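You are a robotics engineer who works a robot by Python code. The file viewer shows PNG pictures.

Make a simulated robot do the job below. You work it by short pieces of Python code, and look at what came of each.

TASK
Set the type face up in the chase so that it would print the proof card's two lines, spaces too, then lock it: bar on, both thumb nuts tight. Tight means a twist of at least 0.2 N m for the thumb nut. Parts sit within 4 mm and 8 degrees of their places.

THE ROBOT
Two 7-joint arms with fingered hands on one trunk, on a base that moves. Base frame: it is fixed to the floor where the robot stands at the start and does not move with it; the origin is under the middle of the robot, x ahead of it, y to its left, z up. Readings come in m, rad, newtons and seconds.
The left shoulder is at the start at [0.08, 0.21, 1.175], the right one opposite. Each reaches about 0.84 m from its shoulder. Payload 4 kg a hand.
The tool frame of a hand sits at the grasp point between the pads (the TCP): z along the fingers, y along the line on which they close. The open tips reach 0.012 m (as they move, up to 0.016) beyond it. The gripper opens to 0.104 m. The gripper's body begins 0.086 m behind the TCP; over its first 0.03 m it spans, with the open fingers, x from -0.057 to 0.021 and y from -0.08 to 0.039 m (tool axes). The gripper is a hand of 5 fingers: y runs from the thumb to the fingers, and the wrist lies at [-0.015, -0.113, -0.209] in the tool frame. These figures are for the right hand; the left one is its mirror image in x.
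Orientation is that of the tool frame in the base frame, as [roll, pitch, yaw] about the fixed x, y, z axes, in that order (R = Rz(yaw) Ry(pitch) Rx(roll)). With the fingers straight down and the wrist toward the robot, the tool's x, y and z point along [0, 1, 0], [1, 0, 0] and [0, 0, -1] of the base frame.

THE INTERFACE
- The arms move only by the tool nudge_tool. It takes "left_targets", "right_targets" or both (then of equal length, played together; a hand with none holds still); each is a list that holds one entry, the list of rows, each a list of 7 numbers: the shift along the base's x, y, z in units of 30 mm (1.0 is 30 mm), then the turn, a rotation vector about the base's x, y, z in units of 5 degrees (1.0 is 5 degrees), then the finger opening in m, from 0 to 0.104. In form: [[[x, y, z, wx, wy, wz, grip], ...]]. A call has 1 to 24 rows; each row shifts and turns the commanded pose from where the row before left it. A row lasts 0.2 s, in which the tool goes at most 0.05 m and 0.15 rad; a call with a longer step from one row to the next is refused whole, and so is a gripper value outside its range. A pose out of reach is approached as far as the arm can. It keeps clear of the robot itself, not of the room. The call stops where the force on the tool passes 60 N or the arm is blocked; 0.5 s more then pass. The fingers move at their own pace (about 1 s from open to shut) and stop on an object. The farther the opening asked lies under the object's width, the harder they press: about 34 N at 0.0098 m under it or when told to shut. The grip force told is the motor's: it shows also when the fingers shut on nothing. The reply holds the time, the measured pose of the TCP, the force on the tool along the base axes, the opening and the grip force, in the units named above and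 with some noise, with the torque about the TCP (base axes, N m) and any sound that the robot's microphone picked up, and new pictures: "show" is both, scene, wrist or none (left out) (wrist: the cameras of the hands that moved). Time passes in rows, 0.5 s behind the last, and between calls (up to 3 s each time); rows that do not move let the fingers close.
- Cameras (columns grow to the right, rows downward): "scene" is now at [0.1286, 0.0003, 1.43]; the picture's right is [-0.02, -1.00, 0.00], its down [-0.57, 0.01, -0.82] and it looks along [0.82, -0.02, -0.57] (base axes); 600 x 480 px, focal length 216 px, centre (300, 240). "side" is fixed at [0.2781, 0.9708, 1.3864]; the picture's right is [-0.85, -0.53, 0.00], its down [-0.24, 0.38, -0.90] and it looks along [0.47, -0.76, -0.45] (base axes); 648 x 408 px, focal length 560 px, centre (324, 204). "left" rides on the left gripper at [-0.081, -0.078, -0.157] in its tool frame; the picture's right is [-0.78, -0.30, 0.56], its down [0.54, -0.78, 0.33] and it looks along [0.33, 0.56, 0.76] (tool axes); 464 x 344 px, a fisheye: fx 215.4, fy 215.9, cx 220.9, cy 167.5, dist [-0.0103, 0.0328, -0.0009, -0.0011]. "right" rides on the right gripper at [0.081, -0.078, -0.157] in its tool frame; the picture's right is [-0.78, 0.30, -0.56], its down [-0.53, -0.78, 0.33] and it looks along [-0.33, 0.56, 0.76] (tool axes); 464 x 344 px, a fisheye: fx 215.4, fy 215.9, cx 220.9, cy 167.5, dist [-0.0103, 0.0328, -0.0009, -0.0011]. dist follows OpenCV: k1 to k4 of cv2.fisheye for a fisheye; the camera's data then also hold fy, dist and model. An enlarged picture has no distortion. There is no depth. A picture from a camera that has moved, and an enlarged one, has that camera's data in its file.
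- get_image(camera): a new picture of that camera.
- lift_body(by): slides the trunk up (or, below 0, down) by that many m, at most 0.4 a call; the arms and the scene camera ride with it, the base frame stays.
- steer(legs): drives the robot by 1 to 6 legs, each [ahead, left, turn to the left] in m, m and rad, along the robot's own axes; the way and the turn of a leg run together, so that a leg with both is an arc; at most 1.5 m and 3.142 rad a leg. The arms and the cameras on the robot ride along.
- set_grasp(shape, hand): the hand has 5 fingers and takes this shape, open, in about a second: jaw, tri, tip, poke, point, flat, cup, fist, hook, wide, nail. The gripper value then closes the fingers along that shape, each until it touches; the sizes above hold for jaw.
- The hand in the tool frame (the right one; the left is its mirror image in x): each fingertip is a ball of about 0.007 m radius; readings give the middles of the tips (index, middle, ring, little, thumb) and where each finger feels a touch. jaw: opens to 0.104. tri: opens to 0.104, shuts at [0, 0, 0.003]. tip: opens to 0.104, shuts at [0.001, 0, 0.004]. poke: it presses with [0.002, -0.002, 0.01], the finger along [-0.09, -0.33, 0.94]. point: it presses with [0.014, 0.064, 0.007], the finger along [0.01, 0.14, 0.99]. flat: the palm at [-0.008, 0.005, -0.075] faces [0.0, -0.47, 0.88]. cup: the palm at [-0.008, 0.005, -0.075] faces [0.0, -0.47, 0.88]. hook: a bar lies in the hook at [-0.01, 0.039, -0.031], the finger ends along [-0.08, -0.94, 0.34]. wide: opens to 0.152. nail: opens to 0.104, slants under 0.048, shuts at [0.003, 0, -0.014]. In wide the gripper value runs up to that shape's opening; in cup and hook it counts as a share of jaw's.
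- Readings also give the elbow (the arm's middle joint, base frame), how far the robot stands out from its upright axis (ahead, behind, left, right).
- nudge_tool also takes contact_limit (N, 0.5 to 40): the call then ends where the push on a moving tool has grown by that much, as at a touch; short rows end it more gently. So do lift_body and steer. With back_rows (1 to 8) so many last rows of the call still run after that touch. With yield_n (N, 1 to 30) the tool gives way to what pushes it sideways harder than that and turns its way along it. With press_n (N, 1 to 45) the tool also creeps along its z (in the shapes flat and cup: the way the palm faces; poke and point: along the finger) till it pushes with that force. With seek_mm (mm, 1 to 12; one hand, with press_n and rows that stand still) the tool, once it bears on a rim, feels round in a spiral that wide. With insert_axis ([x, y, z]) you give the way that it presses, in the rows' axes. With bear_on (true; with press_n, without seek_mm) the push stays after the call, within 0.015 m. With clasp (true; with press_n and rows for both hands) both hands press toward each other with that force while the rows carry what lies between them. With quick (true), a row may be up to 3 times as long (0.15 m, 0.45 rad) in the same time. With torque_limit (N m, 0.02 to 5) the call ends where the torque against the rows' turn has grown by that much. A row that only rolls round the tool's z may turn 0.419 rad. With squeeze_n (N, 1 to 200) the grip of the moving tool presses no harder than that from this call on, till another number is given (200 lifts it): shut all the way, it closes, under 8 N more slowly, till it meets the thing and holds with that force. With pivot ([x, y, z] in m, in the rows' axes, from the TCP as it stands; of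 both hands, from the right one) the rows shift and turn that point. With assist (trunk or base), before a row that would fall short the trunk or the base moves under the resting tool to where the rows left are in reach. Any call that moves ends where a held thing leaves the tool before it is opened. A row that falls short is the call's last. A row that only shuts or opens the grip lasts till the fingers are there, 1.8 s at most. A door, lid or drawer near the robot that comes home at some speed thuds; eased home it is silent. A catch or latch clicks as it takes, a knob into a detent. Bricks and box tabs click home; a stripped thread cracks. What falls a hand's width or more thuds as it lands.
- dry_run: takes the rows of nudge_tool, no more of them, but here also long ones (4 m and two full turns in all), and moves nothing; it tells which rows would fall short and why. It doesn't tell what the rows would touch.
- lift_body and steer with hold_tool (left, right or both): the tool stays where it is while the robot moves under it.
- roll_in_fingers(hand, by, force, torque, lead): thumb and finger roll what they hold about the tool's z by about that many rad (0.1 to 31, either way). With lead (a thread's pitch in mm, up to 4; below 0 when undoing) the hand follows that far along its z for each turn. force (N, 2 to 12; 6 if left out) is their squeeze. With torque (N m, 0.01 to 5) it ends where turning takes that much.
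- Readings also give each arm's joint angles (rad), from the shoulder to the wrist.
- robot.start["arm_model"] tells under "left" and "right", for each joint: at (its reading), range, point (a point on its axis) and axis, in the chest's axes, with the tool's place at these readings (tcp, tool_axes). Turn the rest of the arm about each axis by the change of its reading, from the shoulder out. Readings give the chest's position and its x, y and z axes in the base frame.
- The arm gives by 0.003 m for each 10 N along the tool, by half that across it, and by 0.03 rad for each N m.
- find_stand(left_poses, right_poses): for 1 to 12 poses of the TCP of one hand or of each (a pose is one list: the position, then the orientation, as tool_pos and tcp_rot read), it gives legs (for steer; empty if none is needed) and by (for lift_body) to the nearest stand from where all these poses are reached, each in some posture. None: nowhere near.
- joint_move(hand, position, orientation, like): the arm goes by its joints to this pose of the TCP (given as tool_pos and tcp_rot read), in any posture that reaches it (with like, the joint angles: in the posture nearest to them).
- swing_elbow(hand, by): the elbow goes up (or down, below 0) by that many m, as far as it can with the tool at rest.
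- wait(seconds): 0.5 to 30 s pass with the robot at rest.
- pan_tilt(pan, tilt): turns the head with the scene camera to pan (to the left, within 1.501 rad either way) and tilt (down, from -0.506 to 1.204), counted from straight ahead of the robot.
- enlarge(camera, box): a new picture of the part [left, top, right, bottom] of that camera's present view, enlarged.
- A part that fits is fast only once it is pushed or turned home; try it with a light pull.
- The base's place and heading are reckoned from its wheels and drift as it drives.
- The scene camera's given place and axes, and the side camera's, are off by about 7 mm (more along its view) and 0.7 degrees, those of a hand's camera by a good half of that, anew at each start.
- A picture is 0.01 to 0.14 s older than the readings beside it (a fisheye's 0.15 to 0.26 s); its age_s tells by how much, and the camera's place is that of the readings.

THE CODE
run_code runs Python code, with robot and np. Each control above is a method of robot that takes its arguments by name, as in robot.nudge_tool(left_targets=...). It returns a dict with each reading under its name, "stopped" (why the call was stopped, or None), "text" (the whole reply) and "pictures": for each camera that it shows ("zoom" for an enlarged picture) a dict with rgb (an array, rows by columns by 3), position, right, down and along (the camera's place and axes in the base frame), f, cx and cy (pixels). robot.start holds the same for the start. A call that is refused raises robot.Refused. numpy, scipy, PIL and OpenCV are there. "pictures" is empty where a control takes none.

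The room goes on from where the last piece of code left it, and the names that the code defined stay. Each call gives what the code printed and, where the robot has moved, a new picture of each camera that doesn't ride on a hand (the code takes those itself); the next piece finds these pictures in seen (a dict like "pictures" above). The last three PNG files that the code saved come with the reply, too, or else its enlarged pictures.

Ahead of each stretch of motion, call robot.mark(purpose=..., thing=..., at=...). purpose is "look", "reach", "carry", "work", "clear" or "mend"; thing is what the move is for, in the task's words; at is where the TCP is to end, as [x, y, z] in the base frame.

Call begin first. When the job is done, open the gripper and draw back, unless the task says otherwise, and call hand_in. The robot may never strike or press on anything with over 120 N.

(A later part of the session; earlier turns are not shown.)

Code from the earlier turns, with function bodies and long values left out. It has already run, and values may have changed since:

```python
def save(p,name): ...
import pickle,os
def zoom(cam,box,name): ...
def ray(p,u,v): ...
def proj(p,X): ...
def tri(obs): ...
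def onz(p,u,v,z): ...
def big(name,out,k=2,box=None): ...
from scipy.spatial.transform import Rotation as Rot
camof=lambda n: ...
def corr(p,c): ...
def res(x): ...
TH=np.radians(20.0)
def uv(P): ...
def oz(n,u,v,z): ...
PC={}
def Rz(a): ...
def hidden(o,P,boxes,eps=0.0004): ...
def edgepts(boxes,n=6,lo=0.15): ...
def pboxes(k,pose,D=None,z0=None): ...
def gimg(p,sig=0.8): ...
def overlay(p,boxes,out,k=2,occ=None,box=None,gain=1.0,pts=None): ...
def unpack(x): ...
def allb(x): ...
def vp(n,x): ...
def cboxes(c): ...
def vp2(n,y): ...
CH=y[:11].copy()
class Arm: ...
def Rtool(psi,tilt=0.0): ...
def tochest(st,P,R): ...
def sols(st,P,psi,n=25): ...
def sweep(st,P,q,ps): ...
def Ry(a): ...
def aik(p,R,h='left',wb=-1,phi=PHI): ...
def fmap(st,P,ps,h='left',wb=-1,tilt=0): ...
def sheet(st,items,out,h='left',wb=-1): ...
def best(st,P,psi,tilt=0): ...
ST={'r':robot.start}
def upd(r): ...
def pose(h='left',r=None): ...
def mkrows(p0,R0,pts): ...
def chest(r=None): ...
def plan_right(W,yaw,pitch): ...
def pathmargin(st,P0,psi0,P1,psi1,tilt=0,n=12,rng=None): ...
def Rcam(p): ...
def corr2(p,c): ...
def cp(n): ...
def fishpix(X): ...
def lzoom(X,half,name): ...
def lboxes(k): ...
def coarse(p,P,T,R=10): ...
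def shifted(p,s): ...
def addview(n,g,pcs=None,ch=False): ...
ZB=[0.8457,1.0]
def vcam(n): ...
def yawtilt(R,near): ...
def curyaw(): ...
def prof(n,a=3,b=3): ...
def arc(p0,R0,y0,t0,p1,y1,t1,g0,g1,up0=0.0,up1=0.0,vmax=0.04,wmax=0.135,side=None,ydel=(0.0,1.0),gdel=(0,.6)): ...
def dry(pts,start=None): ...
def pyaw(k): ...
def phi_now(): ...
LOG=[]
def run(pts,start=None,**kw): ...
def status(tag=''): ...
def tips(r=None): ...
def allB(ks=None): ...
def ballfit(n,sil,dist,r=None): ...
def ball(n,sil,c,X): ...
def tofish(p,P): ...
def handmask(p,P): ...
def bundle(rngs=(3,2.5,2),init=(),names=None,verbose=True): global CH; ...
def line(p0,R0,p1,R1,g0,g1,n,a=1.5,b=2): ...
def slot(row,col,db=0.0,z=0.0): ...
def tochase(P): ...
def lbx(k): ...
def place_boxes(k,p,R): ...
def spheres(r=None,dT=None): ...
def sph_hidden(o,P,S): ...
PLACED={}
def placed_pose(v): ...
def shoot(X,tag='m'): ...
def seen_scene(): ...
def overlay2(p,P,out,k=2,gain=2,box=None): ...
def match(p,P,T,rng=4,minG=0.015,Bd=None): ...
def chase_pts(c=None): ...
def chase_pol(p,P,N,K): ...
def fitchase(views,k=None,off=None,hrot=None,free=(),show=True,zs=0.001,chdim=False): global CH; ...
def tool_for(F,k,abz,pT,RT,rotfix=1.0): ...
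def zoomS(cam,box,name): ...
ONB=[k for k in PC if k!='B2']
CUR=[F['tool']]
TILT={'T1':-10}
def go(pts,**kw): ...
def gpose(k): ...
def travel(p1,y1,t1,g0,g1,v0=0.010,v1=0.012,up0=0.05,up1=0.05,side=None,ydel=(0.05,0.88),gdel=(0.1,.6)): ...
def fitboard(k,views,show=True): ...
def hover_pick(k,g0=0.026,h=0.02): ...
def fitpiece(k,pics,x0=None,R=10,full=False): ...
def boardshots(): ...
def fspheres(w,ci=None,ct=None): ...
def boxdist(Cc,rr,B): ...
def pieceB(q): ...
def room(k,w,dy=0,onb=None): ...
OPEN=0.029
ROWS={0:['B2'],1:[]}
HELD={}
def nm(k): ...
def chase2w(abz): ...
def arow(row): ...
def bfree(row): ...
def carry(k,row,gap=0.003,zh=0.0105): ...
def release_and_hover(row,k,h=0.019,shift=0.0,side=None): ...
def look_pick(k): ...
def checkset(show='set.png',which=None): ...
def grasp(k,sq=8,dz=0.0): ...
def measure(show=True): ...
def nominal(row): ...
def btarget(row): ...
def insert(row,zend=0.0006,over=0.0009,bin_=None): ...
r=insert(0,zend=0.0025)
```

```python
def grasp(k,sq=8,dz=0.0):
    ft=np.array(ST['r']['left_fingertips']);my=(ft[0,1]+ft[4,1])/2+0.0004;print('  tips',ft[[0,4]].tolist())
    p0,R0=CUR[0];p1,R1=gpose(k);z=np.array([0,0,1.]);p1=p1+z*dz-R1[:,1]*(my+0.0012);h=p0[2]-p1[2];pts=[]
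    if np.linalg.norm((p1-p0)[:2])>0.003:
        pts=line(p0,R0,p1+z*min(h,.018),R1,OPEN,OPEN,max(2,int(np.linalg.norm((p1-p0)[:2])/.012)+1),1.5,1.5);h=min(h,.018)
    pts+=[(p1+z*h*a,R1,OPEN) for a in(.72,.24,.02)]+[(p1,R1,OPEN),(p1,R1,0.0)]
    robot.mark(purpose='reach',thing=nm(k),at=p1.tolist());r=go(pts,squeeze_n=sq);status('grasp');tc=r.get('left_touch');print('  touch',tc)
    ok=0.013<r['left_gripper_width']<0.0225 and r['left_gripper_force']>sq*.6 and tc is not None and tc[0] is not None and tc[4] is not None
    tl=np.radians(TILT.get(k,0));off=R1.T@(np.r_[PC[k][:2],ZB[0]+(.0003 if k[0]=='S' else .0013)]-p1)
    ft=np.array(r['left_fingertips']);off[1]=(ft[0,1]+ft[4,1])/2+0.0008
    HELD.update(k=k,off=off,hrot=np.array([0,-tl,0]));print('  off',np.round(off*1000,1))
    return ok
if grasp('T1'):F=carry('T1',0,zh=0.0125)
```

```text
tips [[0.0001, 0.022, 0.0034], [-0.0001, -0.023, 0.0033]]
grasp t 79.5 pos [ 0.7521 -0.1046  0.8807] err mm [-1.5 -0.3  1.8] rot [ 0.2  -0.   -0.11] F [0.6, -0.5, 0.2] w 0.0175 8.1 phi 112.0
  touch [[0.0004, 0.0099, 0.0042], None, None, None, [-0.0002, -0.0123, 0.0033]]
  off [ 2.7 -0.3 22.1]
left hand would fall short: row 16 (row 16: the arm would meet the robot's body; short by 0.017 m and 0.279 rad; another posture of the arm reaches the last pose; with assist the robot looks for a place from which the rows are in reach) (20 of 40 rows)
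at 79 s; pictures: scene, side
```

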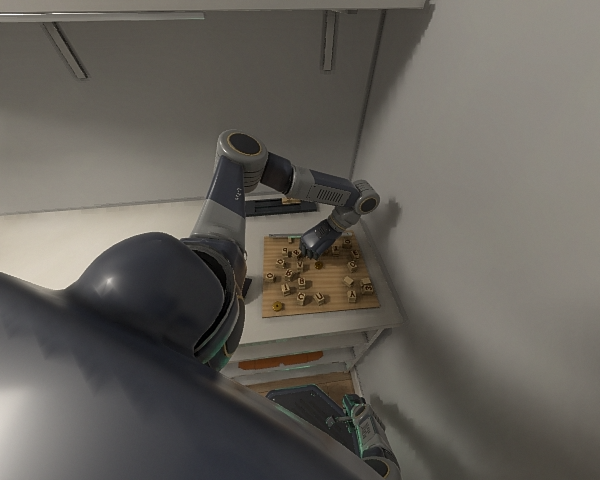

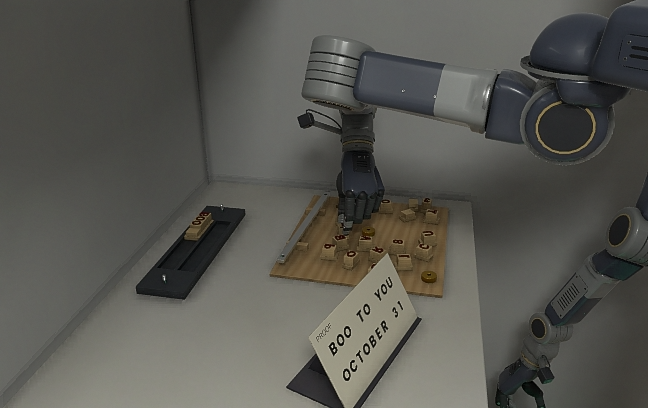

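```python
def carry_pts(k,row,gap=0.003,zh=0.0125,ydel=(0.1,.9),side=None,up0=.05):
    tl=np.radians(TILT.get(k,0));R1=Rtool(CH[2],tl);a=arow(row);b=bfree(row)+gap;T=lambda db,z:chase2w([a,b+db,z])-R1@HELD['off']
    pts=travel(T(.007,zh+.018),CH[2],tl,0,0,v0=0.012,v1=0,up0=up0,up1=.03,ydel=ydel,side=side)
    return pts+[(T(.003,zh+.008),R1,0),(T(.0006,zh+.002),R1,0),(T(.0001,zh+.0003),R1,0),(T(0,zh),R1,0)],T(-gap,0)
for yd in((0.1,.9),(0.08,.7),(0.08,.6),(0.1,1.0),(0.2,1.0)):
    for sd in(None,Rz(TH)@[0,-.05,0],Rz(TH)@[0,.05,0]):
        pts,_=carry_pts('T1',0,ydel=yd,side=sd);print(yd,None if sd is None else uv(sd)[1],dry(pts,CUR[0])[:130])
pts,_=carry_pts('T1',0);pc,Rc=chest()
for p,R,g in pts[::2]:
    o=aik(Rc.T@(p-pc),Rc.T@R,phi=np.radians([90,110,130]));print(uv(p),np.round(o[0][1],2),np.round(o[1],2))
```

```text
(0.1, 0.9) None left hand would fall short: row 16 (row 16: the arm would meet the robot's body; short by 0.017 m and 0.279 rad; another posture o
(0.1, 0.9) -0.05 left hand would fall short: row 16 (row 16: the arm would meet the robot's body; short by 0.019 m and 0.279 rad; another posture o
(0.1, 0.9) 0.05 left hand would fall short: row 16 (row 16: the arm would meet the robot's body; short by 0.011 m and 0.192 rad; another posture o
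(0.08, 0.7) None every row is in reach (21 of 42 rows)
(0.08, 0.7) -0.05 left hand would fall short: row 15 (row 15: the arm would meet the robot's body; short by 0.011 m and 0.192 rad; another posture o
(0.08, 0.7) 0.05 left hand would fall short: row 16 (row 16: the arm would meet the robot's body; short by 0.017 m and 0.279 rad; another posture o
(0.08, 0.6) None every row is in reach (22 of 43 rows)
(0.08, 0.6) -0.05 left hand would fall short: row 15 (row 15: the arm would meet the robot's body; short by 0.006 m and 0.122 rad; another posture o
(0.08, 0.6) 0.05 left hand would fall short: row 16 (row 16: the arm would meet the robot's body; short by 0.013 m and 0.262 rad; another posture o
(0.1, 1.0) None left hand would fall short: row 16 (row 16: the arm would meet the robot's body; short by 0.005 m and 0.105 rad; another posture o
(0.1, 1.0) -0.05 every row is in reach (20 of 40 rows)
(0.1, 1.0) 0.05 left hand would fall short: row 16 (row 16: the arm would meet the robot's body; short by 0.003 m and 0.052 rad; another posture o
(0.2, 1.0) None left hand would fall short: row 7, 8, 9, 10, 11, 17 (row 7: joint 3, 6 at its end (1 is at the shoulder); short by 0.014 m and 0.2
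(0.2, 1.0) -0.05 left hand would fall short: row 6, 7, 8, 9, 10, 11, 12 (row 6: joint 3, 6 at its end (1 is at the shoulder); short by 0.01 m and 0
(0.2, 1.0) 0.05 left hand would fall short: row 8, 9, 10, 11, 18 (row 8: joint 3, 6 at its end (1 is at the shoulder); short by 0.018 m and 0.279 
[ 0.7535 -0.1049  0.8909] [ 0.59  1.64 -1.95  1.3   1.78 -1.89 -2.81] [-0.09  0.12  0.12]
[ 0.7662 -0.1005  0.9195] [ 0.61  1.69 -1.92  1.26  1.82 -1.95 -2.82] [-0.14  0.06  0.11]
[ 0.7848 -0.0941  0.9281] [ 0.62  1.68 -1.91  1.1   1.92 -1.98 -2.72] [-0.15  0.03  0.19]
[ 0.801  -0.0886  0.932 ] [ 0.64  1.66 -1.92  0.94  2.01 -2.   -2.6 ] [-0.14  0.01  0.14]
[ 0.8167 -0.0832  0.9343] [ 0.65  1.64 -1.92  0.8   2.11 -2.01 -2.48] [-0.12  0.    0.11]
[ 0.8323 -0.0778  0.9359] [ 0.67  1.63 -1.92  0.67  2.2  -1.99 -2.34] [-0.09  0.01  0.09]
[ 0.8478 -0.0725  0.9369] [ 0.7   1.61 -1.92  0.57  2.29 -1.96 -2.19] [-0.04  0.05  0.11]
[ 0.8632 -0.0672  0.9376] [ 0.75  1.61 -1.92  0.52  2.38 -1.9  -2.02] [0.04 0.11 0.16]
[ 0.8787 -0.0619  0.9379] [ 0.82  1.61 -1.92  0.52  2.46 -1.8  -1.84] [0.14 0.21 0.08]
[ 0.8941 -0.0566  0.938 ] [ 0.91  1.62 -1.92  0.58  2.52 -1.66 -1.65] [0.28 0.34 0.02]
[ 0.9096 -0.0513  0.9379] [ 1.01  1.63 -1.92  0.67  2.55 -1.49 -1.46] [ 0.44  0.31 -0.03]
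[ 0.925  -0.046   0.9376] [ 1.1   1.65 -1.92  0.78  2.56 -1.3  -1.25] [ 0.62  0.31 -0.05]
[ 0.9405 -0.0407  0.937 ] [ 1.18  1.67 -1.91  0.9   2.52 -1.1  -1.01] [ 0.65  0.34 -0.05]
[ 0.956  -0.0353  0.9362] [ 1.24  1.68 -1.91  1.02  2.42 -0.91 -0.73] [0.59 0.44 0.01]
[ 0.9716 -0.03    0.9351] [ 1.28  1.69 -1.91  1.11  2.23 -0.74 -0.36] [0.55 0.47 0.16]
[ 0.9875 -0.0245  0.9333] [ 1.29  1.7  -1.9   1.18  1.93 -0.65  0.12] [0.54 0.47 0.29]
[ 1.0041 -0.0188  0.9304] [ 1.27  1.7  -1.91  1.21  1.59 -0.66  0.64] [0.56 0.47 0.29]
[ 1.024 -0.012  0.922] [ 1.21  1.68 -1.92  1.16  1.39 -0.72  0.98] [0.62 0.49 0.32]
[ 1.0287 -0.0144  0.9001] [ 1.18  1.63 -1.94  1.12  1.36 -0.69  0.98] [0.64 0.53 0.31]
[ 1.0287 -0.0173  0.8924] [ 1.17  1.62 -1.95  1.11  1.35 -0.68  1.  ] [0.65 0.55 0.31]
at 79 s; pictures: scene, side
```

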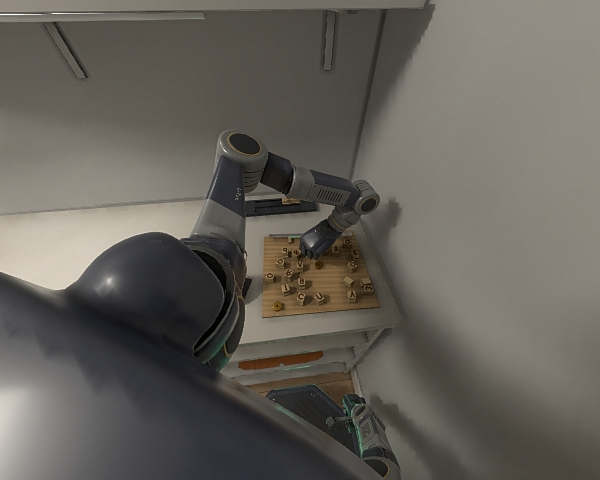

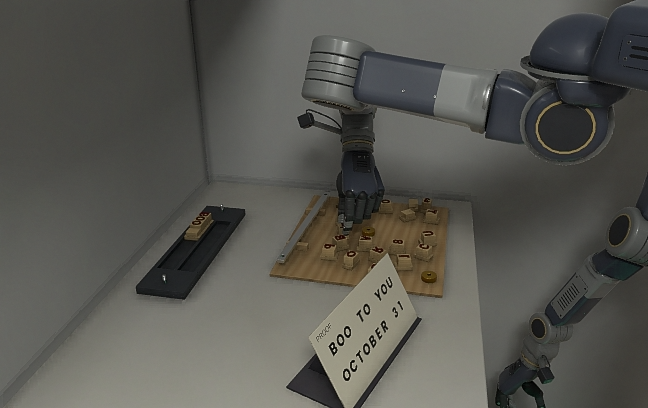

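```python
def dry2(pts):
    d=dry(pts,CUR[0]);return d.startswith('every'),d
def carry(k,row,gap=0.003,zh=0.0125):
    for yd in((0.08,.7),(0.08,.8),(0.1,.9),(0.08,.6),(0.1,1.0)):
        pts,at=carry_pts(k,row,gap,zh,ydel=yd);ok,d=dry2(pts)
        if ok:break
    else:print(d);return None
    robot.mark(purpose='carry',thing=nm(k),at=at.tolist());r=go(pts);status('carried');print('  q',r['left_joint angles'])
    if k in ONB:ONB.remove(k)
    if r['stopped'] or r['left_gripper_width']<.012:return None
    return measure()
F=carry('T1',0)
```

```text
carried t 89.8 pos [ 1.0283 -0.0169  0.8926] err mm [-0.5  0.3  0.5] rot [-0.2  -0.04  0.14] F [0.3, 0.3, 0.5] w 0.0161 8.1 phi 40.0
  q [1.068, 0.99, -0.834, 1.134, 0.534, -1.206, 0.55]
  fit rms 0.40 tool d [-0.1  1.3 -0.9] [ 0.14 -0.19  0.22] px [ 0.1 -0.  -0.1  0.1] 
  held T1 abz [16.96 -7.67 12.37] rot [-1.9  0.1  0.1] in tool [ 1.4 -0.4 23. ] [0.4 8.2 0.2] 
  set S1 [ 18.95 -27.12  -0.61] [ 2.5  2.6 -1.4] 
  true-aim [-1.6  0.4  0.5]
at 90 s; pictures: scene, side, fit.png
```

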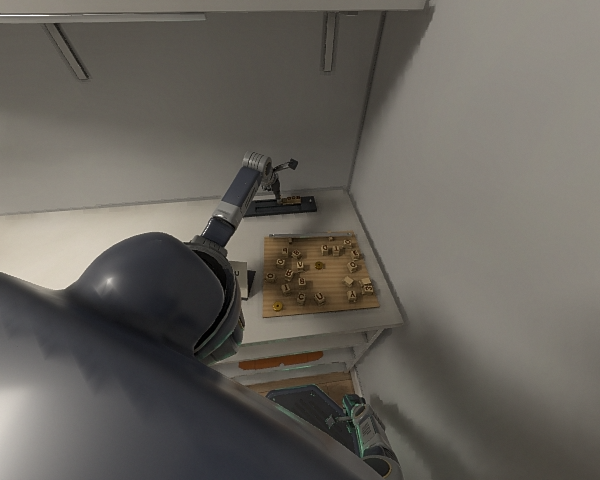

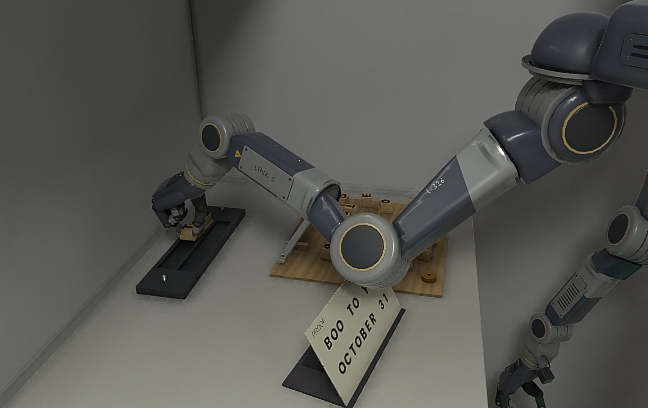

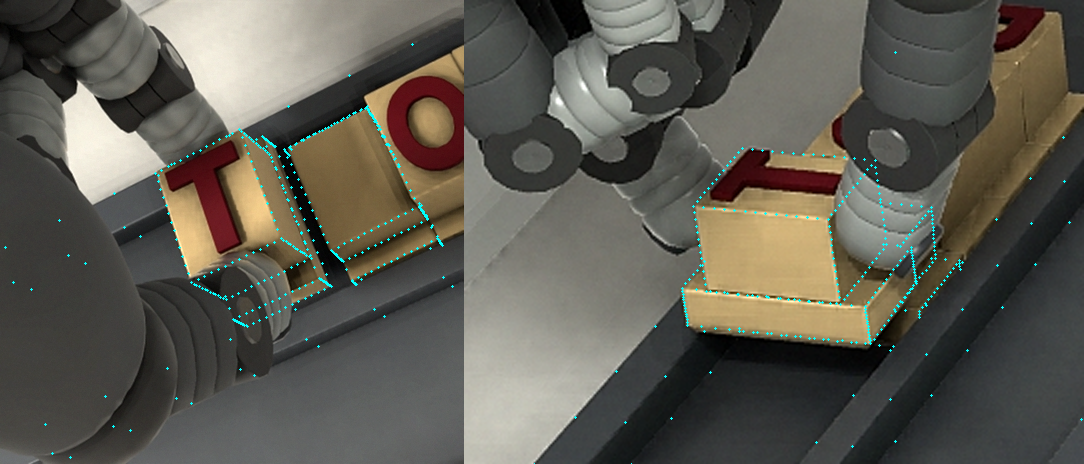

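```python
r=ST['r'];print(uv(r['left_elbow']),[ (l['t'],uv(l['left_elbow']).tolist(),l['left_joint angles']) for l in LOG[-3:]])
print('\n'.join(l for l in LOG[-2]['text'].split('\n')+r['text'].split('\n') if not l.startswith('right') and not l.startswith('left_')))
zoom('side',[260,200,460,408],'sd_card');zoom('scene',[200,240,290,312],'sc_card')
overlay(cp('sd_card'),[],'a.png',gain=1.4);overlay(cp('sc_card'),[],'b.png',k=1,gain=1.2)
```

```text
[0.6647 0.1722 1.0002] [(79.5, [0.732, 0.047, 1.204], [0.571, 1.639, -2.0, 1.302, 1.799, -1.847, -2.798]), (84.2, [0.7069, 0.2151, 1.1938], [1.147, 1.618, -1.791, 1.04, 2.407, -1.37, -1.29]), (89.8, [0.6647, 0.1722, 1.0002], [1.068, 0.99, -0.834, 1.134, 0.534, -1.206, 0.55])]
t: 84.2
left joints allow a turn about the tool's z of: [0.873, -0.524]
trunk travel left (down, up): [-0.55, 0.29]
robot x, y, heading: [0.2228, 0.0704, -0.417]
stands out: [0.567, 0.27, 0.566, 0.287]
chest position: [0.2254, 0.0742, 1.1759]
chest axes: [[0.9144, -0.4049, -0.0017], [0.4049, 0.9144, -0.0018], [0.0023, 0.0009, 1.0]]
head pan, tilt: [0.66, 0.848]
t: 89.8
left joints allow a turn about the tool's z of: [1.396, -1.396]
the left forearm leant on something, up to 10 N
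trunk travel left (down, up): [-0.55, 0.29]
robot x, y, heading: [0.2228, 0.0705, -0.417]
stands out: [0.611, 0.27, 0.615, 0.287]
chest position: [0.2248, 0.0721, 1.1753]
chest axes: [[0.9144, -0.4048, -0.0012], [0.4048, 0.9144, -0.0011], [0.0016, 0.0005, 1.0]]
head pan, tilt: [0.66, 0.848]
at 90 s; pictures: sc_card.png, a.png, b.png
```

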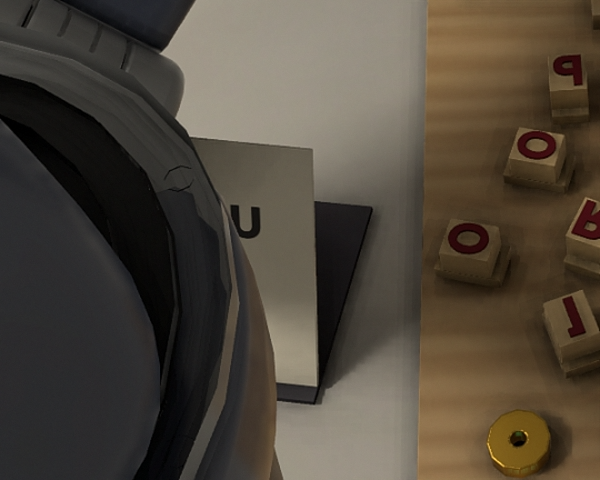

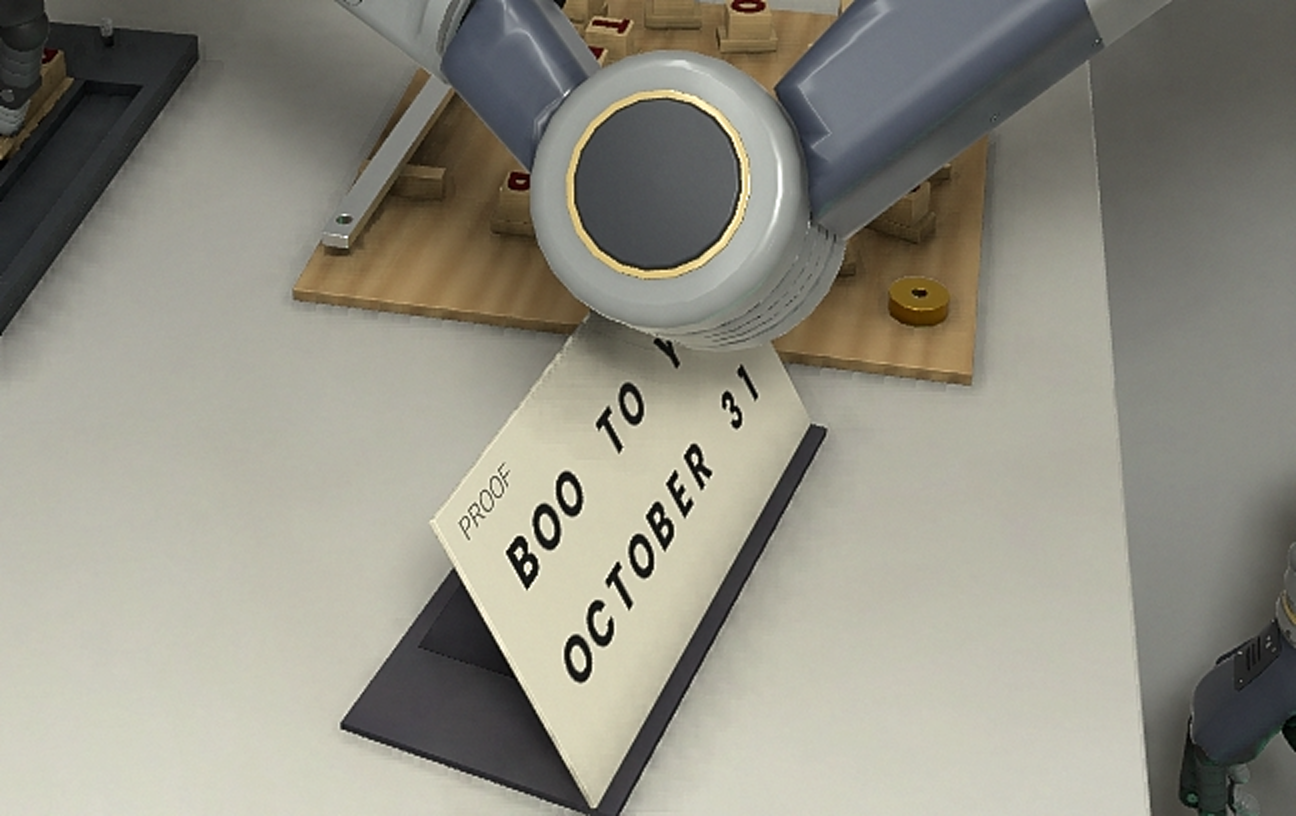

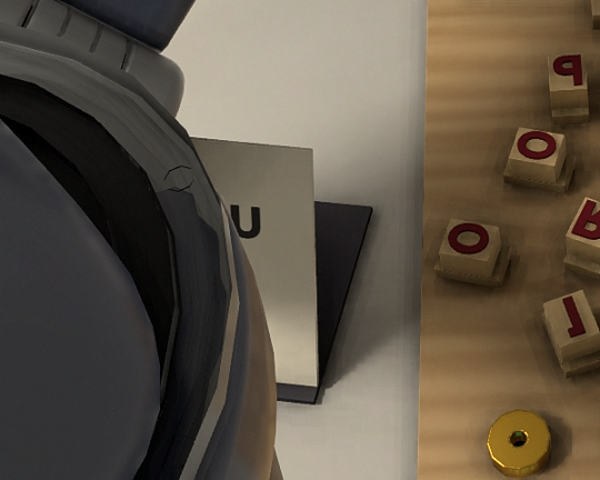

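```python
robot.mark(purpose='mend',thing='elbow, up and clear of the proof card',at=CUR[0][0].tolist())
r=upd(robot.swing_elbow(hand='left',by=0.15));status();print(r['left_joint angles'],uv(r['left_elbow']),[l for l in r['text'].split('\n') if 'lean' in l or 'short' in l])
zoom('side',[260,200,460,408],'sd_card')
s0=cp('sd0');s1=cp('sd_card')
a0=[onz(s0,421,319,.853),onz(s0,287,387,.853)];a1=[onz(s1,826/2,428/2,.853),onz(s1,342/2,724/2,.853)]
print([uv(a) for a in a0],[uv(a) for a in a1],'centre moved',np.round((np.mean(a1,0)-np.mean(a0,0))*1000,1),'turn',np.degrees(np.arctan2(*(a1[1]-a1[0])[1::-1])-np.arctan2(*(a0[1]-a0[0])[1::-1])))
F=measure()
```

```text
t 91.6 pos [ 1.0282 -0.0174  0.8928] err mm [-0.4 -0.2  0.7] rot [-0.2  -0.04  0.03] F [-0.6, 0.7, 0.4] w 0.0161 7.6 phi 96.00000000000001
[1.223, 1.489, -1.735, 1.141, 1.168, -0.815, 0.951] [0.6935 0.2384 1.153 ] ['the left forearm leant on something, up to 6 N']
[array([0.5951, 0.1128, 0.853 ]), array([0.7556, 0.2887, 0.853 ])] [array([0.6202, 0.0931, 0.853 ]), array([0.7631, 0.286 , 0.853 ])] centre moved [19.1 -5.   0. ] turn 5.82584081058905
  fit rms 0.34 tool d [ 0.8  0.6 -1.8] [ 0.18 -0.18  0.24] px [ 0.2 -0.1 -0.   0.1] 
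  held T1 abz [17.42 -9.26 11.97] rot [-1.4  0.1 -0.3] in tool [ 1.2 -0.5 22.7] [0.5 8.6 0.6] 
  set S1 [ 18.92 -27.64  -0.53] [ 2.   1.9 -1.5] 
  true-aim [ 1.  -1.1 -0.8]
at 92 s; pictures: scene, side, sd_card.png, fit.png
```

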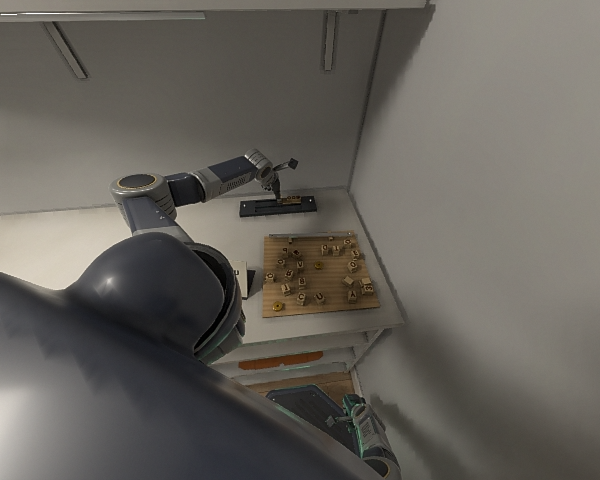

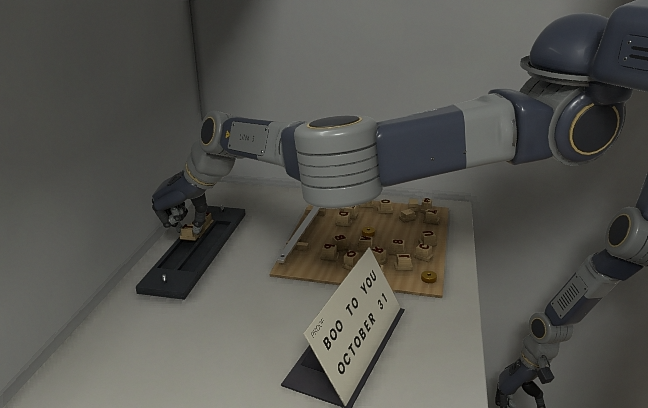

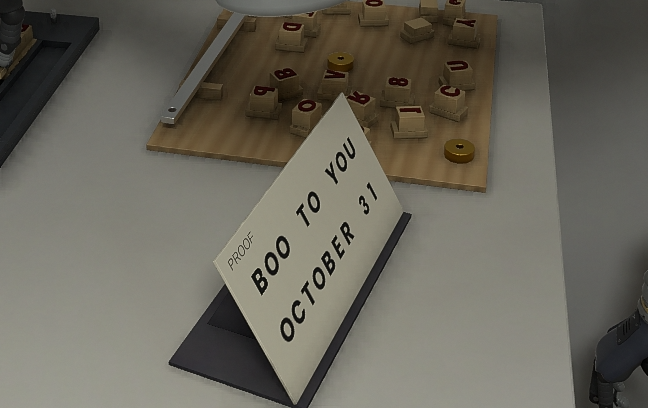

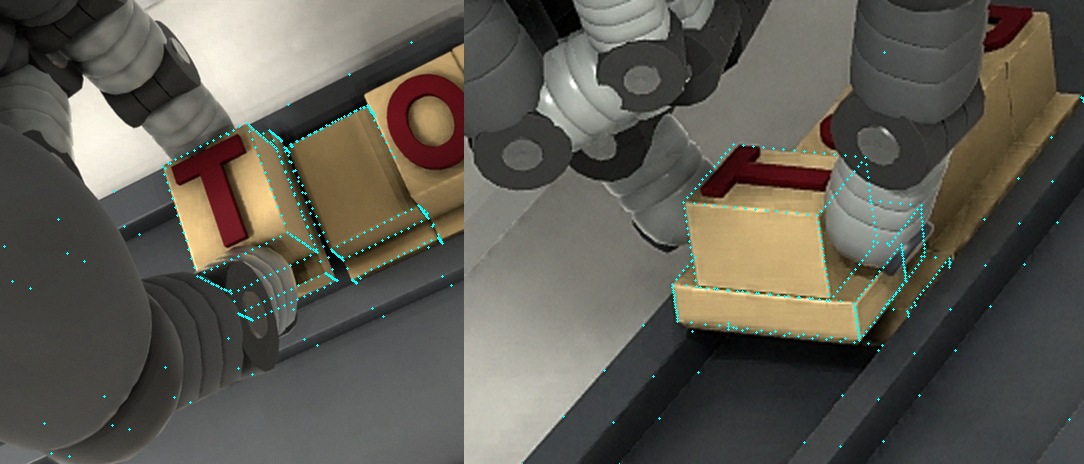

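```python
def run(pts,start=None,**kw):
    p0,R0=start or pose();rows=mkrows(p0,R0,pts)
    k=int(np.ceil(len(rows)/24));m=int(np.ceil(len(rows)/k))
    for i in range(0,len(rows),m):
        r=upd(robot.nudge_tool(left_targets=[rows[i:i+m]],**kw));LOG.append(r)
        for ln in r['text'].split('\n'):
            if any(w in ln for w in('short','sound','heard','lean','click','thud')):print('!!',ln)
        if r['stopped']:print('STOPPED',r['stopped']);break
    ST['yaw']=yawtilt(pose()[1],ST['yaw']+sum(np.radians(a[5]*5) for a in rows[:i+m]))[0];ST['aim']=pts[-1]
    return r
robot.mark(purpose='carry',thing='type T',at=(CUR[0][0]-[0,0,.011]).tolist())
r=insert(0);F=measure()
```

```text
in t 93.6 pos [ 1.0284 -0.0191  0.8808] err mm [-0.7  0.8  0.2] rot [-0.55  0.24 -0.37] F [0.2, 0.8, 0.0] w 0.0162 7.6 phi 96.00000000000001
  fit rms 0.32 tool d [ 1.7 -0.8 -1.4] [ 0.04 -0.06  0.08] px [ 0.2 -0.2  0.   0. ] 
  held T1 abz [ 18.32 -10.62   0.94] rot [-0.8 -0.7  0.8] in tool [ 1.3  0.4 23.1] [-0.7  8.4 -0.6] 
  set S1 [ 18.94 -28.41  -0.04] [ 0.  -0.1 -1.9] 
  true-aim [-0.9  0.1  0.7]
at 94 s; pictures: scene, side, fit.png
```

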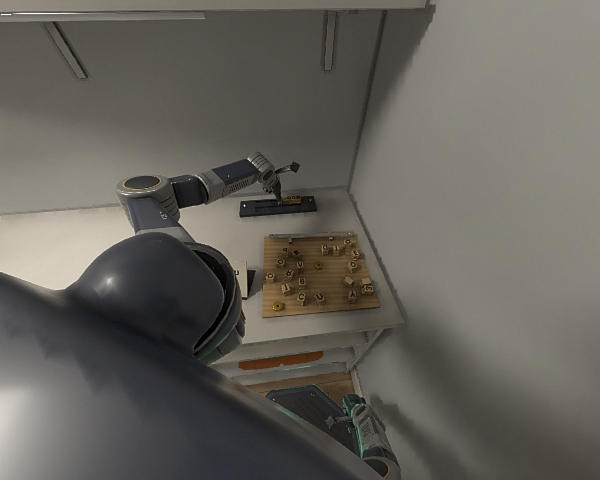

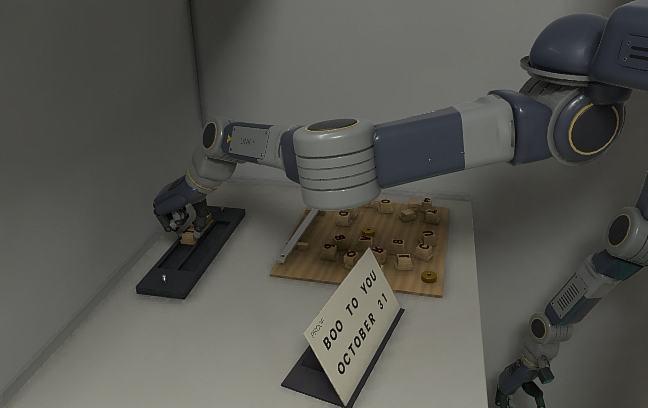

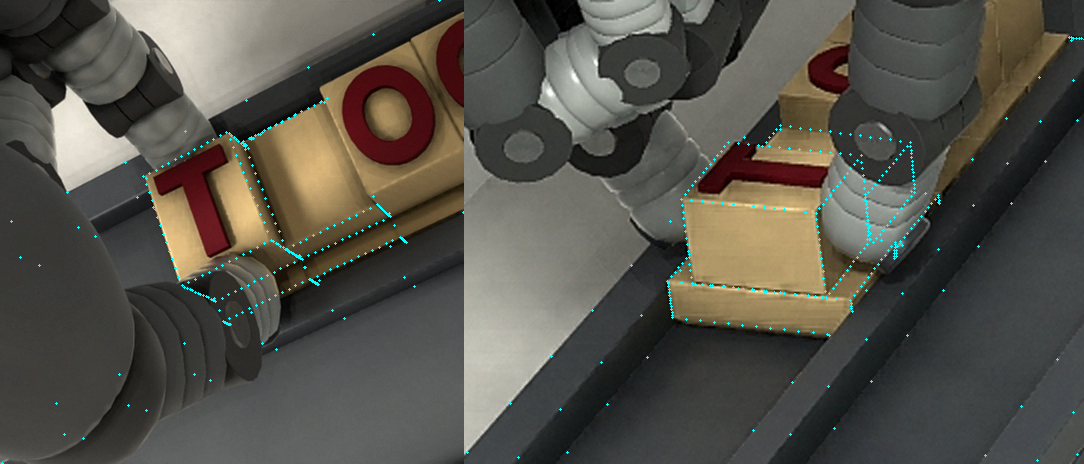

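```python
import re
pc,Rc=chest()
def qat(p,R,ph): 
    o=aik(Rc.T@(p-pc),Rc.T@R,phi=np.radians([ph]));return None if o is None else np.round(o[0][0],2)
def w2(u,v,z): return np.r_[(Rz(TH)@[u,v,0])[:2],z]
def probe(pts):
    d=robot.dry_run(left_targets=[mkrows(*CUR[0],pts)]);return d['text'].split('\n')[0]
for u,v in((0.72,-0.1),(0.8,-0.1),(0.88,-0.1),(0.8,0.0),(0.88,0.0),(0.95,-0.03),(0.8,-0.2)):
    for tl in(0,-10):
        P=w2(u,v,0.935);ys=list(range(0,-160,-15));ys=ys+ys[::-1][1:]
        pts=[(CUR[0][0]+[0,0,.05],CUR[0][1],0)]+[(P,Rtool(TH+np.radians(a),np.radians(tl)),0) for a in ys]
        t=probe(pts);m=re.search(r'row (\d+):',t)
        print((u,v,tl),t[:150], (ys[int(m.group(1))-2],qat(*pts[int(m.group(1))-1][:2],98)) if m else '')
```

```text
(0.72, -0.1, 0) every row is in reach 
(0.72, -0.1, -10) every row is in reach 
(0.8, -0.1, 0) every row is in reach 
(0.8, -0.1, -10) every row is in reach 
(0.88, -0.1, 0) every row is in reach 
(0.88, -0.1, -10) every row is in reach 
(0.8, 0.0, 0) every row is in reach 
(0.8, 0.0, -10) every row is in reach 
(0.88, 0.0, 0) every row is in reach 
(0.88, 0.0, -10) every row is in reach 
(0.95, -0.03, 0) left hand would fall short: row 11, 12, 13 (row 11: joint 4 at its end (1 is at the shoulder); short by 0.001 m and 0.052 rad; another posture of the  (-135, None)
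(0.95, -0.03, -10) left hand would fall short: row 10, 11, 12, 13, 14, 15 (row 10: joint 4 at its end (1 is at the shoulder); short by 0.002 m and 0.14 rad; another post (-120, None)
(0.8, -0.2, 0) every row is in reach 
(0.8, -0.2, -10) every row is in reach
at 94 s; pictures: scene, side
```

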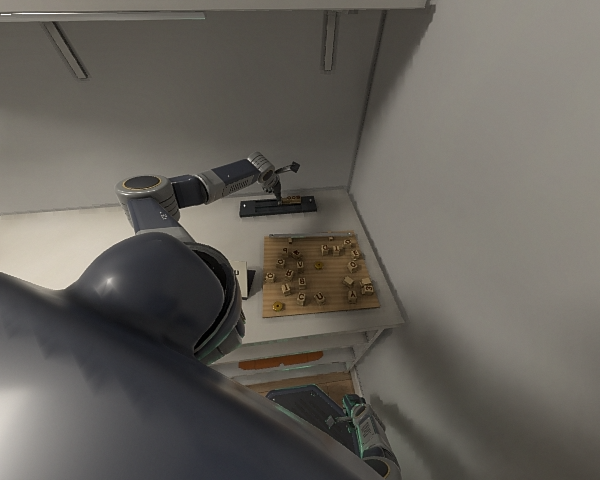

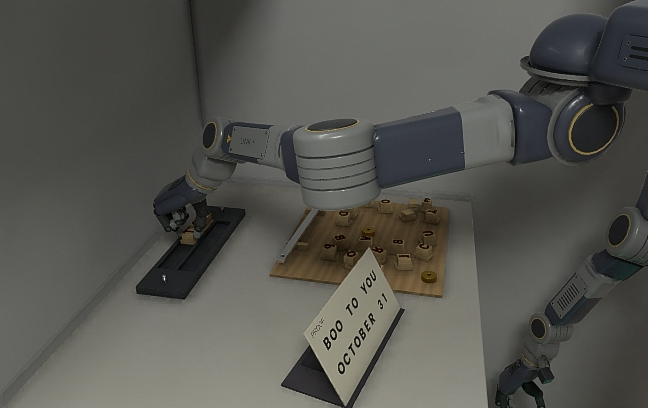

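```python
for l in LOG:
    m=re.search(r"left joints allow a turn about the tool's z of: \[(.*), (.*)\]",l['text'])
    p,R=pose('left',l);o=aik(Rc.T@(p-pc),Rc.T@R,phi=np.radians(np.arange(0,160,1.)));ph=np.abs(o[0]-l['left_joint angles']).sum(1).argmin()
    if not m: print(l['t'],ph,'none',l['left_joint angles']);continue
    s=''
    for a in map(float,m.groups()):
        if abs(a)<1.39:
            b=a+np.sign(a)*.175;s+=' | %.2f -> %s'%(a,qat(p,R@Rz(b),ph))
    print(l['t'],ph,np.round(l['left_joint angles'],2),s)
```

```text
17.9 99 [ 0.62  1.58 -1.87  2.23  0.88 -1.73  2.22]  | 0.70 -> [ 1.11  1.6  -1.89  2.31  0.76 -0.98  1.17] | -0.87 -> [ 0.37  1.59 -1.8   1.81  1.47 -1.99  3.04]
19.3 98 [ 0.6   1.52 -1.97  2.22  0.77 -1.7   2.28]  | 0.70 -> [ 1.11  1.52 -2.01  2.29  0.59 -0.97  1.23] | -0.87 -> [ 0.36  1.52 -1.85  1.8   1.4  -1.95  3.07]
20.8 98 [ 0.6   1.52 -1.97  2.22  0.77 -1.7   2.28]  | 0.70 -> [ 1.11  1.52 -2.01  2.29  0.59 -0.97  1.23] | -0.87 -> [ 0.36  1.52 -1.85  1.8   1.4  -1.95  3.07]
24.1 100 [ 0.92  1.53 -1.78  0.98  1.1  -0.98  1.05]  | -1.05 -> None
25.5 100 [ 0.89  1.53 -1.8   0.96  1.07 -1.01  1.09]  | -1.05 -> None
26.6 100 [ 0.88  1.51 -1.8   0.94  1.08 -1.    1.07]  | -0.87 -> None
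28.1 100 [ 0.88  1.51 -1.8   0.94  1.07 -1.    1.07]  | -0.87 -> None
31.3 97 [ 1.34  1.55 -1.86  2.16  1.08 -0.76  0.52] 
34.7 95 [ 1.26  1.48 -1.92  2.14  1.01 -0.74  0.48]  | 0.17 -> [ 1.25  1.48 -1.87  2.    1.52 -0.71 -0.25]
39.3 100 [ 0.98  1.53 -1.79  1.02  1.09 -0.96  1.04]  | -1.05 -> None
40.7 100 [ 0.96  1.51 -1.81  1.02  1.05 -0.96  1.1 ]  | -1.05 -> None
42.0 100 [ 0.96  1.51 -1.81  1.02  1.05 -0.96  1.1 ]  | -1.05 -> None
45.8 99 [ 0.89  1.57 -1.94  2.34  0.78 -1.67  2.18]  | 0.52 -> [ 1.34  1.58 -1.96  2.39  0.64 -1.04  1.3 ] | -0.87 -> [ 0.59  1.58 -1.83  1.94  1.42 -1.97  3.04]
47.9 98 [ 0.87  1.52 -2.02  2.31  0.69 -1.66  2.21]  | 0.52 -> [ 1.33  1.52 -2.04  2.36  0.53 -1.03  1.32] | -0.87 -> [ 0.59  1.52 -1.87  1.92  1.36 -1.95  3.05]
52.1 101 [ 1.02  1.54 -1.81  1.05  1.1  -0.93  1.03]  | -1.22 -> None
54.3 101 [ 1.    1.52 -1.82  1.04  1.08 -0.95  1.08]  | -1.05 -> None
55.6 101 [ 1.    1.52 -1.82  1.04  1.08 -0.95  1.08]  | -1.05 -> None
59.3 100 [ 0.65  1.58 -1.87  1.94  0.92 -1.62  2.14]  | 0.87 -> [ 1.09  1.58 -1.87  2.02  0.92 -0.83  0.94] | -1.22 -> [ 0.37  1.56 -1.8   1.31  1.59 -1.99  3.1 ]
61.9 100 [ 0.65  1.54 -1.92  1.92  0.86 -1.59  2.14]  | 0.87 -> [ 1.08  1.54 -1.93  2.    0.85 -0.79  0.95] | -1.22 -> [ 0.36  1.52 -1.83  1.3   1.55 -1.95  3.09]
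66.0 102 [ 1.07  1.54 -1.84  1.07  1.12 -0.91  1.02]  | -1.22 -> None
67.6 102 [ 1.05  1.53 -1.84  1.06  1.1  -0.91  1.04]  | -1.22 -> None
68.9 102 [ 1.05  1.53 -1.84  1.06  1.1  -0.91  1.04]  | -1.22 -> None
73.4 81 [ 0.85  1.48 -1.44  0.53  2.01 -1.83 -1.8 ]  | 0.17 -> [ 0.58  1.51 -1.42  0.1   1.84 -2.07 -2.29]
77.4 113 [ 0.58  1.68 -1.98  1.33  1.83 -1.86 -2.8 ]  | 0.35 -> [ 0.56  1.69 -2.    1.49  1.58 -1.89 -3.13]
79.5 112 [ 0.57  1.64 -2.    1.3   1.8  -1.85 -2.8 ]  | 0.35 -> [ 0.54  1.64 -2.01  1.47  1.54 -1.88 -3.12]
84.2 102 [ 1.15  1.62 -1.79  1.04  2.41 -1.37 -1.29]  | 0.87 -> [ 0.64  1.52 -1.79  0.31  2.24 -2.13 -2.35] | -0.52 -> [ 1.33  1.67 -1.76  1.43  2.04 -0.94 -0.41]
89.8 39 [ 1.07  0.99 -0.83  1.13  0.53 -1.21  0.55] 
93.6 95 [ 1.21  1.47 -1.74  1.13  1.14 -0.81  0.96]
at 94 s; pictures: none, as the robot has not moved
```

```python
def qraw(p,R,ph):
    o=aik(Rc.T@(p-pc),Rc.T@R,phi=np.radians([ph]));return None if o is None else o[0][0]
for l in LOG:
    if l['t'] not in(17.9,19.3,34.7,31.3,45.8,59.3,84.2,93.6,66.0):continue
    m=re.search(r"left joints allow a turn about the tool's z of: \[(.*), (.*)\]",l['text'])
    p,R=pose('left',l);o=aik(Rc.T@(p-pc),Rc.T@R,phi=np.radians(np.arange(0,160,1.)));ph=np.abs(o[0]-l['left_joint angles']).sum(1).argmin()
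    out=[]
    for sg in(1,-1):
        Q=[qraw(p,R@Rz(sg*.1745*i),ph) for i in range(9)];out.append([round(float(np.abs(b-a).max()),2) for a,b in zip(Q,Q[1:]) if a is not None and b is not None])
    print(l['t'],m.groups() if m else None,out)
```

```text
17.9 ('0.698', '-0.873') [[0.17, 0.19, 0.2, 0.22, 0.25, 0.29, 0.34, 0.37], [0.16, 0.15, 0.14, 0.13, 0.13, 0.12, 6.17, 0.11]]
19.3 ('0.698', '-0.873') [[0.17, 0.19, 0.2, 0.22, 0.25, 0.29, 0.34, 0.38], [0.16, 0.15, 0.14, 0.13, 0.12, 0.12, 6.17, 0.11]]
31.3 ('3.491', '-2.269') [[0.36, 0.36, 0.32, 0.27, 0.22, 0.19, 0.16, 0.15], [0.33, 0.29, 0.25, 0.22, 0.2, 0.18, 0.17, 0.16]]
34.7 ('0.175', '-2.269') [[0.37, 0.36, 0.31, 0.26, 0.22, 0.18, 0.16, 0.14], [0.34, 0.29, 0.25, 0.22, 0.2, 0.19, 0.17, 0.16]]
45.8 ('0.524', '-0.873') [[0.19, 0.21, 0.23, 0.25, 0.29, 0.33, 0.37, 0.38], [0.18, 0.16, 0.15, 0.14, 0.13, 0.12, 6.17, 0.11]]
59.3 ('0.873', '-1.222') [[0.15, 0.16, 0.18, 0.2, 0.23, 0.27, 0.32, 0.37], [0.14, 0.13, 0.13, 0.12, 0.12, 0.11, 0.11, 0.11]]
66.0 ('1.396', '-1.222') [[0.24, 0.3, 0.35, 0.37, 0.35, 0.3, 0.27, 0.29], [0.2, 0.16, 0.13, 0.11, 0.13, 0.18, 0.27]]
84.2 ('0.873', '-0.524') [[0.17, 0.17, 0.17, 0.17, 0.18, 0.2, 0.21, 0.21], [0.18, 0.2, 0.23, 0.26, 0.29, 0.31, 0.3, 0.27]]
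93.6 ('1.396', '-1.396') [[0.28, 0.34, 0.39, 0.39, 0.34, 0.28, 0.25, 0.3], [0.22, 0.18, 0.15, 0.12, 0.11, 0.14, 0.18, 0.26]]
at 94 s; pictures: none, as the robot has not moved
```

```python
def Rx(a): return Rot.from_rotvec([a,0,0]).as_matrix()
print('pitch test',[qat(w2(.9,-.05,.935),Rtool(TH-np.radians(60))@Rx(np.radians(b)),105) for b in(-20,0,20)])
def outto(k):
    y=pyaw(k);tl=np.radians(TILT.get(k,0));P=np.r_[PC[k][:2],.92]
    return [(CUR[0][0]+[0,0,.05],CUR[0][1],0),(w2(.82,-.08,.93),Rtool(TH),0)]+[(w2(.82,-.08,.93)*(1-a)+P*a,Rtool(TH+(y-TH)*a,tl*a),0) for a in(.33,.66,1)]
def back(k,P1,n,beta,pw=1.0,tl1=0):
    y=pyaw(k);P=np.r_[PC[k][:2],.93];out=[]
    for a in np.linspace(0,1,n+1)[1:]:
        ps=(y-TH)*(1-a);b=beta*np.exp(-((np.degrees(ps)+65)/45)**2)*min(1,(1-a)*5,a*5)
        out.append((P+(P1-P)*a**pw,Rtool(TH+ps,np.radians(tl1))@Rx(np.radians(b)),0))
    return out
for k in('T1','C','Y','T2','B1'):
    for beta in(0,-20,20):
        s=[]
        for n in(13,15,17,19):
            for pw in(1,1.6):
                pts=outto(k)+back(k,w2(1.0,-.02,.93),n,beta,pw,TILT.get(k,0));t=probe(pts);m=re.search(r'\(row (\d+): (.{12})',t)
                s.append('ok' if not m else m.group(1)+':'+m.group(2)[:9])
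        print(k,beta,s)
```

```text
pitch test [array([ 1.58,  1.61, -1.9 ,  1.57,  2.39, -0.36, -0.91]), array([ 1.39,  1.69, -1.81,  1.45,  1.95, -0.72, -0.38]), array([ 1.14,  1.72, -1.79,  1.22,  1.86, -1.13, -0.26])]
T1 0 ['17:the arm w', '17:the arm w', '19:the arm w', '19:the arm w', '20:the arm w', '20:the arm w', '22:the arm w', '22:the arm w']
T1 -20 ['ok', '17:the arm w', 'ok', '18:the arm w', '20:the arm w', '20:the arm w', 'ok', '22:the arm w']
T1 20 ['17:the arm w', 'ok', '19:the arm w', 'ok', '21:the arm w', '21:the arm w', '23:the arm w', '23:the arm w']
C 0 ['ok', 'ok', 'ok', 'ok', 'ok', 'ok', 'ok', 'ok']
C -20 ['ok', 'ok', 'ok', 'ok', 'ok', 'ok', 'ok', 'ok']
C 20 ['ok', 'ok', 'ok', 'ok', 'ok', 'ok', 'ok', 'ok']
Y 0 ['ok', 'ok', 'ok', 'ok', 'ok', 'ok', 'ok', 'ok']
Y -20 ['ok', 'ok', 'ok', 'ok', 'ok', 'ok', 'ok', 'ok']
Y 20 ['ok', 'ok', 'ok', 'ok', 'ok', 'ok', 'ok', 'ok']
T2 0 ['ok', 'ok', 'ok', 'ok', 'ok', 'ok', 'ok', 'ok']
T2 -20 ['ok', 'ok', 'ok', 'ok', 'ok', 'ok', 'ok', 'ok']
T2 20 ['ok', 'ok', 'ok', 'ok', 'ok', 'ok', 'ok', 'ok']
B1 0 ['ok', 'ok', 'ok', 'ok', 'ok', 'ok', 'ok', 'ok']
B1 -20 ['ok', 'ok', 'ok', 'ok', 'ok', 'ok', 'ok', 'ok']
B1 20 ['ok', 'ok', 'ok', 'ok', 'ok', 'ok', 'ok', 'ok']
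at 94 s; pictures: scene, side
```

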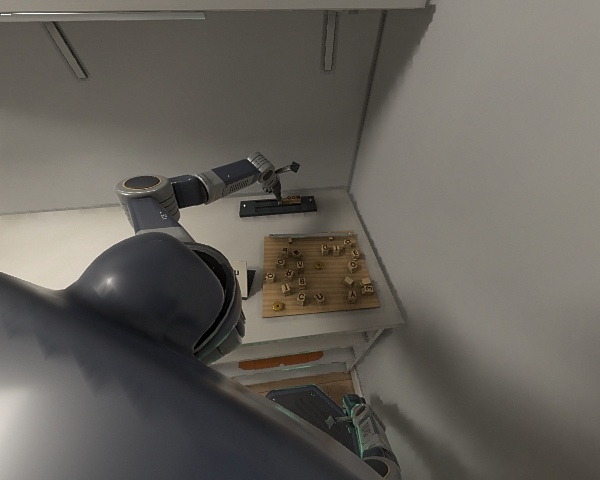

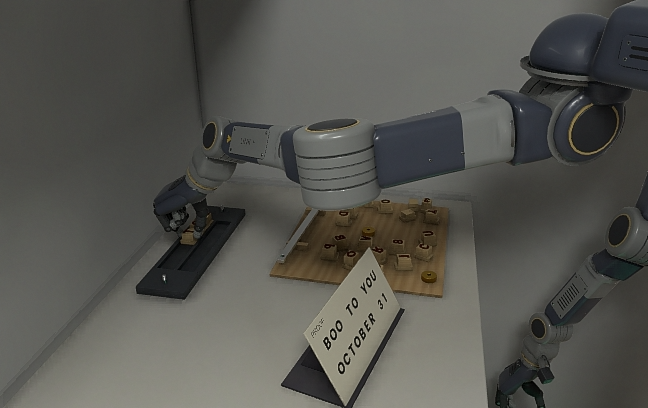

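```python
for k,tl in(('T1',0),('T1',-5),('C',-10),('C',-20),('B1',-10),('B1',-20),('B1',-30),('R',0),('1',0),('O6',0),('E',0)):
    s=[]
    for n in(13,16,19):
        for P1 in(w2(1.0,-.02,.93),w2(1.03,0.06,.93),w2(0.99,-.09,.93)):
            pts=outto(k)+back(k,P1,n,0,1.2,tl);t=probe(pts);m=re.search(r'\(row (\d+): (.{12})',t)
            if m:
                i=int(m.group(1))-1;s.append('%s psi%d %s'%(m.group(2)[:7],np.degrees(yawtilt(pts[i][1],0)[0]-TH),qat(*pts[i][:2],110)[4:] if qat(*pts[i][:2],110) is not None else None))
            else:s.append('ok')
    print(k,tl,s)
```

```text
T1 0 ['the arm psi-37 [ 1.7  -0.65  0.15]', 'the arm psi-18 [ 1.58 -0.69  0.38]', 'the arm psi-37 [ 1.58 -0.67  0.35]', 'the arm psi-46 [ 1.87 -0.65 -0.12]', 'the arm psi-15 [ 1.53 -0.71  0.47]', 'the arm psi-46 [ 1.75 -0.65  0.08]', 'the arm psi-38 [ 1.72 -0.65  0.12]', 'the arm psi-25 [ 1.7  -0.67  0.18]', 'ok']
T1 -5 ['the arm psi-18 [ 1.51 -0.68  0.62]', 'the arm psi-18 [ 1.74 -0.66  0.27]', 'the arm psi-37 [ 1.75 -0.64  0.23]', 'the arm psi-30 [ 1.73 -0.64  0.25]', 'the arm psi-15 [ 1.68 -0.67  0.37]', 'the arm psi-30 [ 1.6  -0.66  0.46]', 'the arm psi-25 [ 1.64 -0.65  0.41]', 'the arm psi-12 [ 1.63 -0.68  0.44]', 'ok']
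C -10 ['ok', 'ok', 'ok', 'ok', 'ok', 'ok', 'ok', 'ok', 'ok']
C -20 ['ok', 'ok', 'ok', 'ok', 'ok', 'ok', 'ok', 'ok', 'ok']
B1 -10 ['ok', 'ok', 'ok', 'ok', 'ok', 'ok', 'ok', 'ok', 'ok']
B1 -20 ['ok', 'ok', 'ok', 'ok', 'ok', 'ok', 'ok', 'ok', 'ok']
B1 -30 ['ok', 'ok', 'ok', 'ok', 'ok', 'ok', 'ok', 'ok', 'ok']
R 0 ['ok', 'ok', 'ok', 'ok', 'ok', 'ok', 'ok', 'ok', 'ok']
1 0 ['ok', 'ok', 'ok', 'ok', 'ok', 'ok', 'ok', 'ok', 'ok']
O6 0 ['ok', 'ok', 'ok', 'ok', 'ok', 'ok', 'ok', 'ok', 'ok']
E 0 ['ok', 'ok', 'ok', 'ok', 'ok', 'ok', 'ok', 'ok', 'ok']
at 94 s; pictures: scene, side
```

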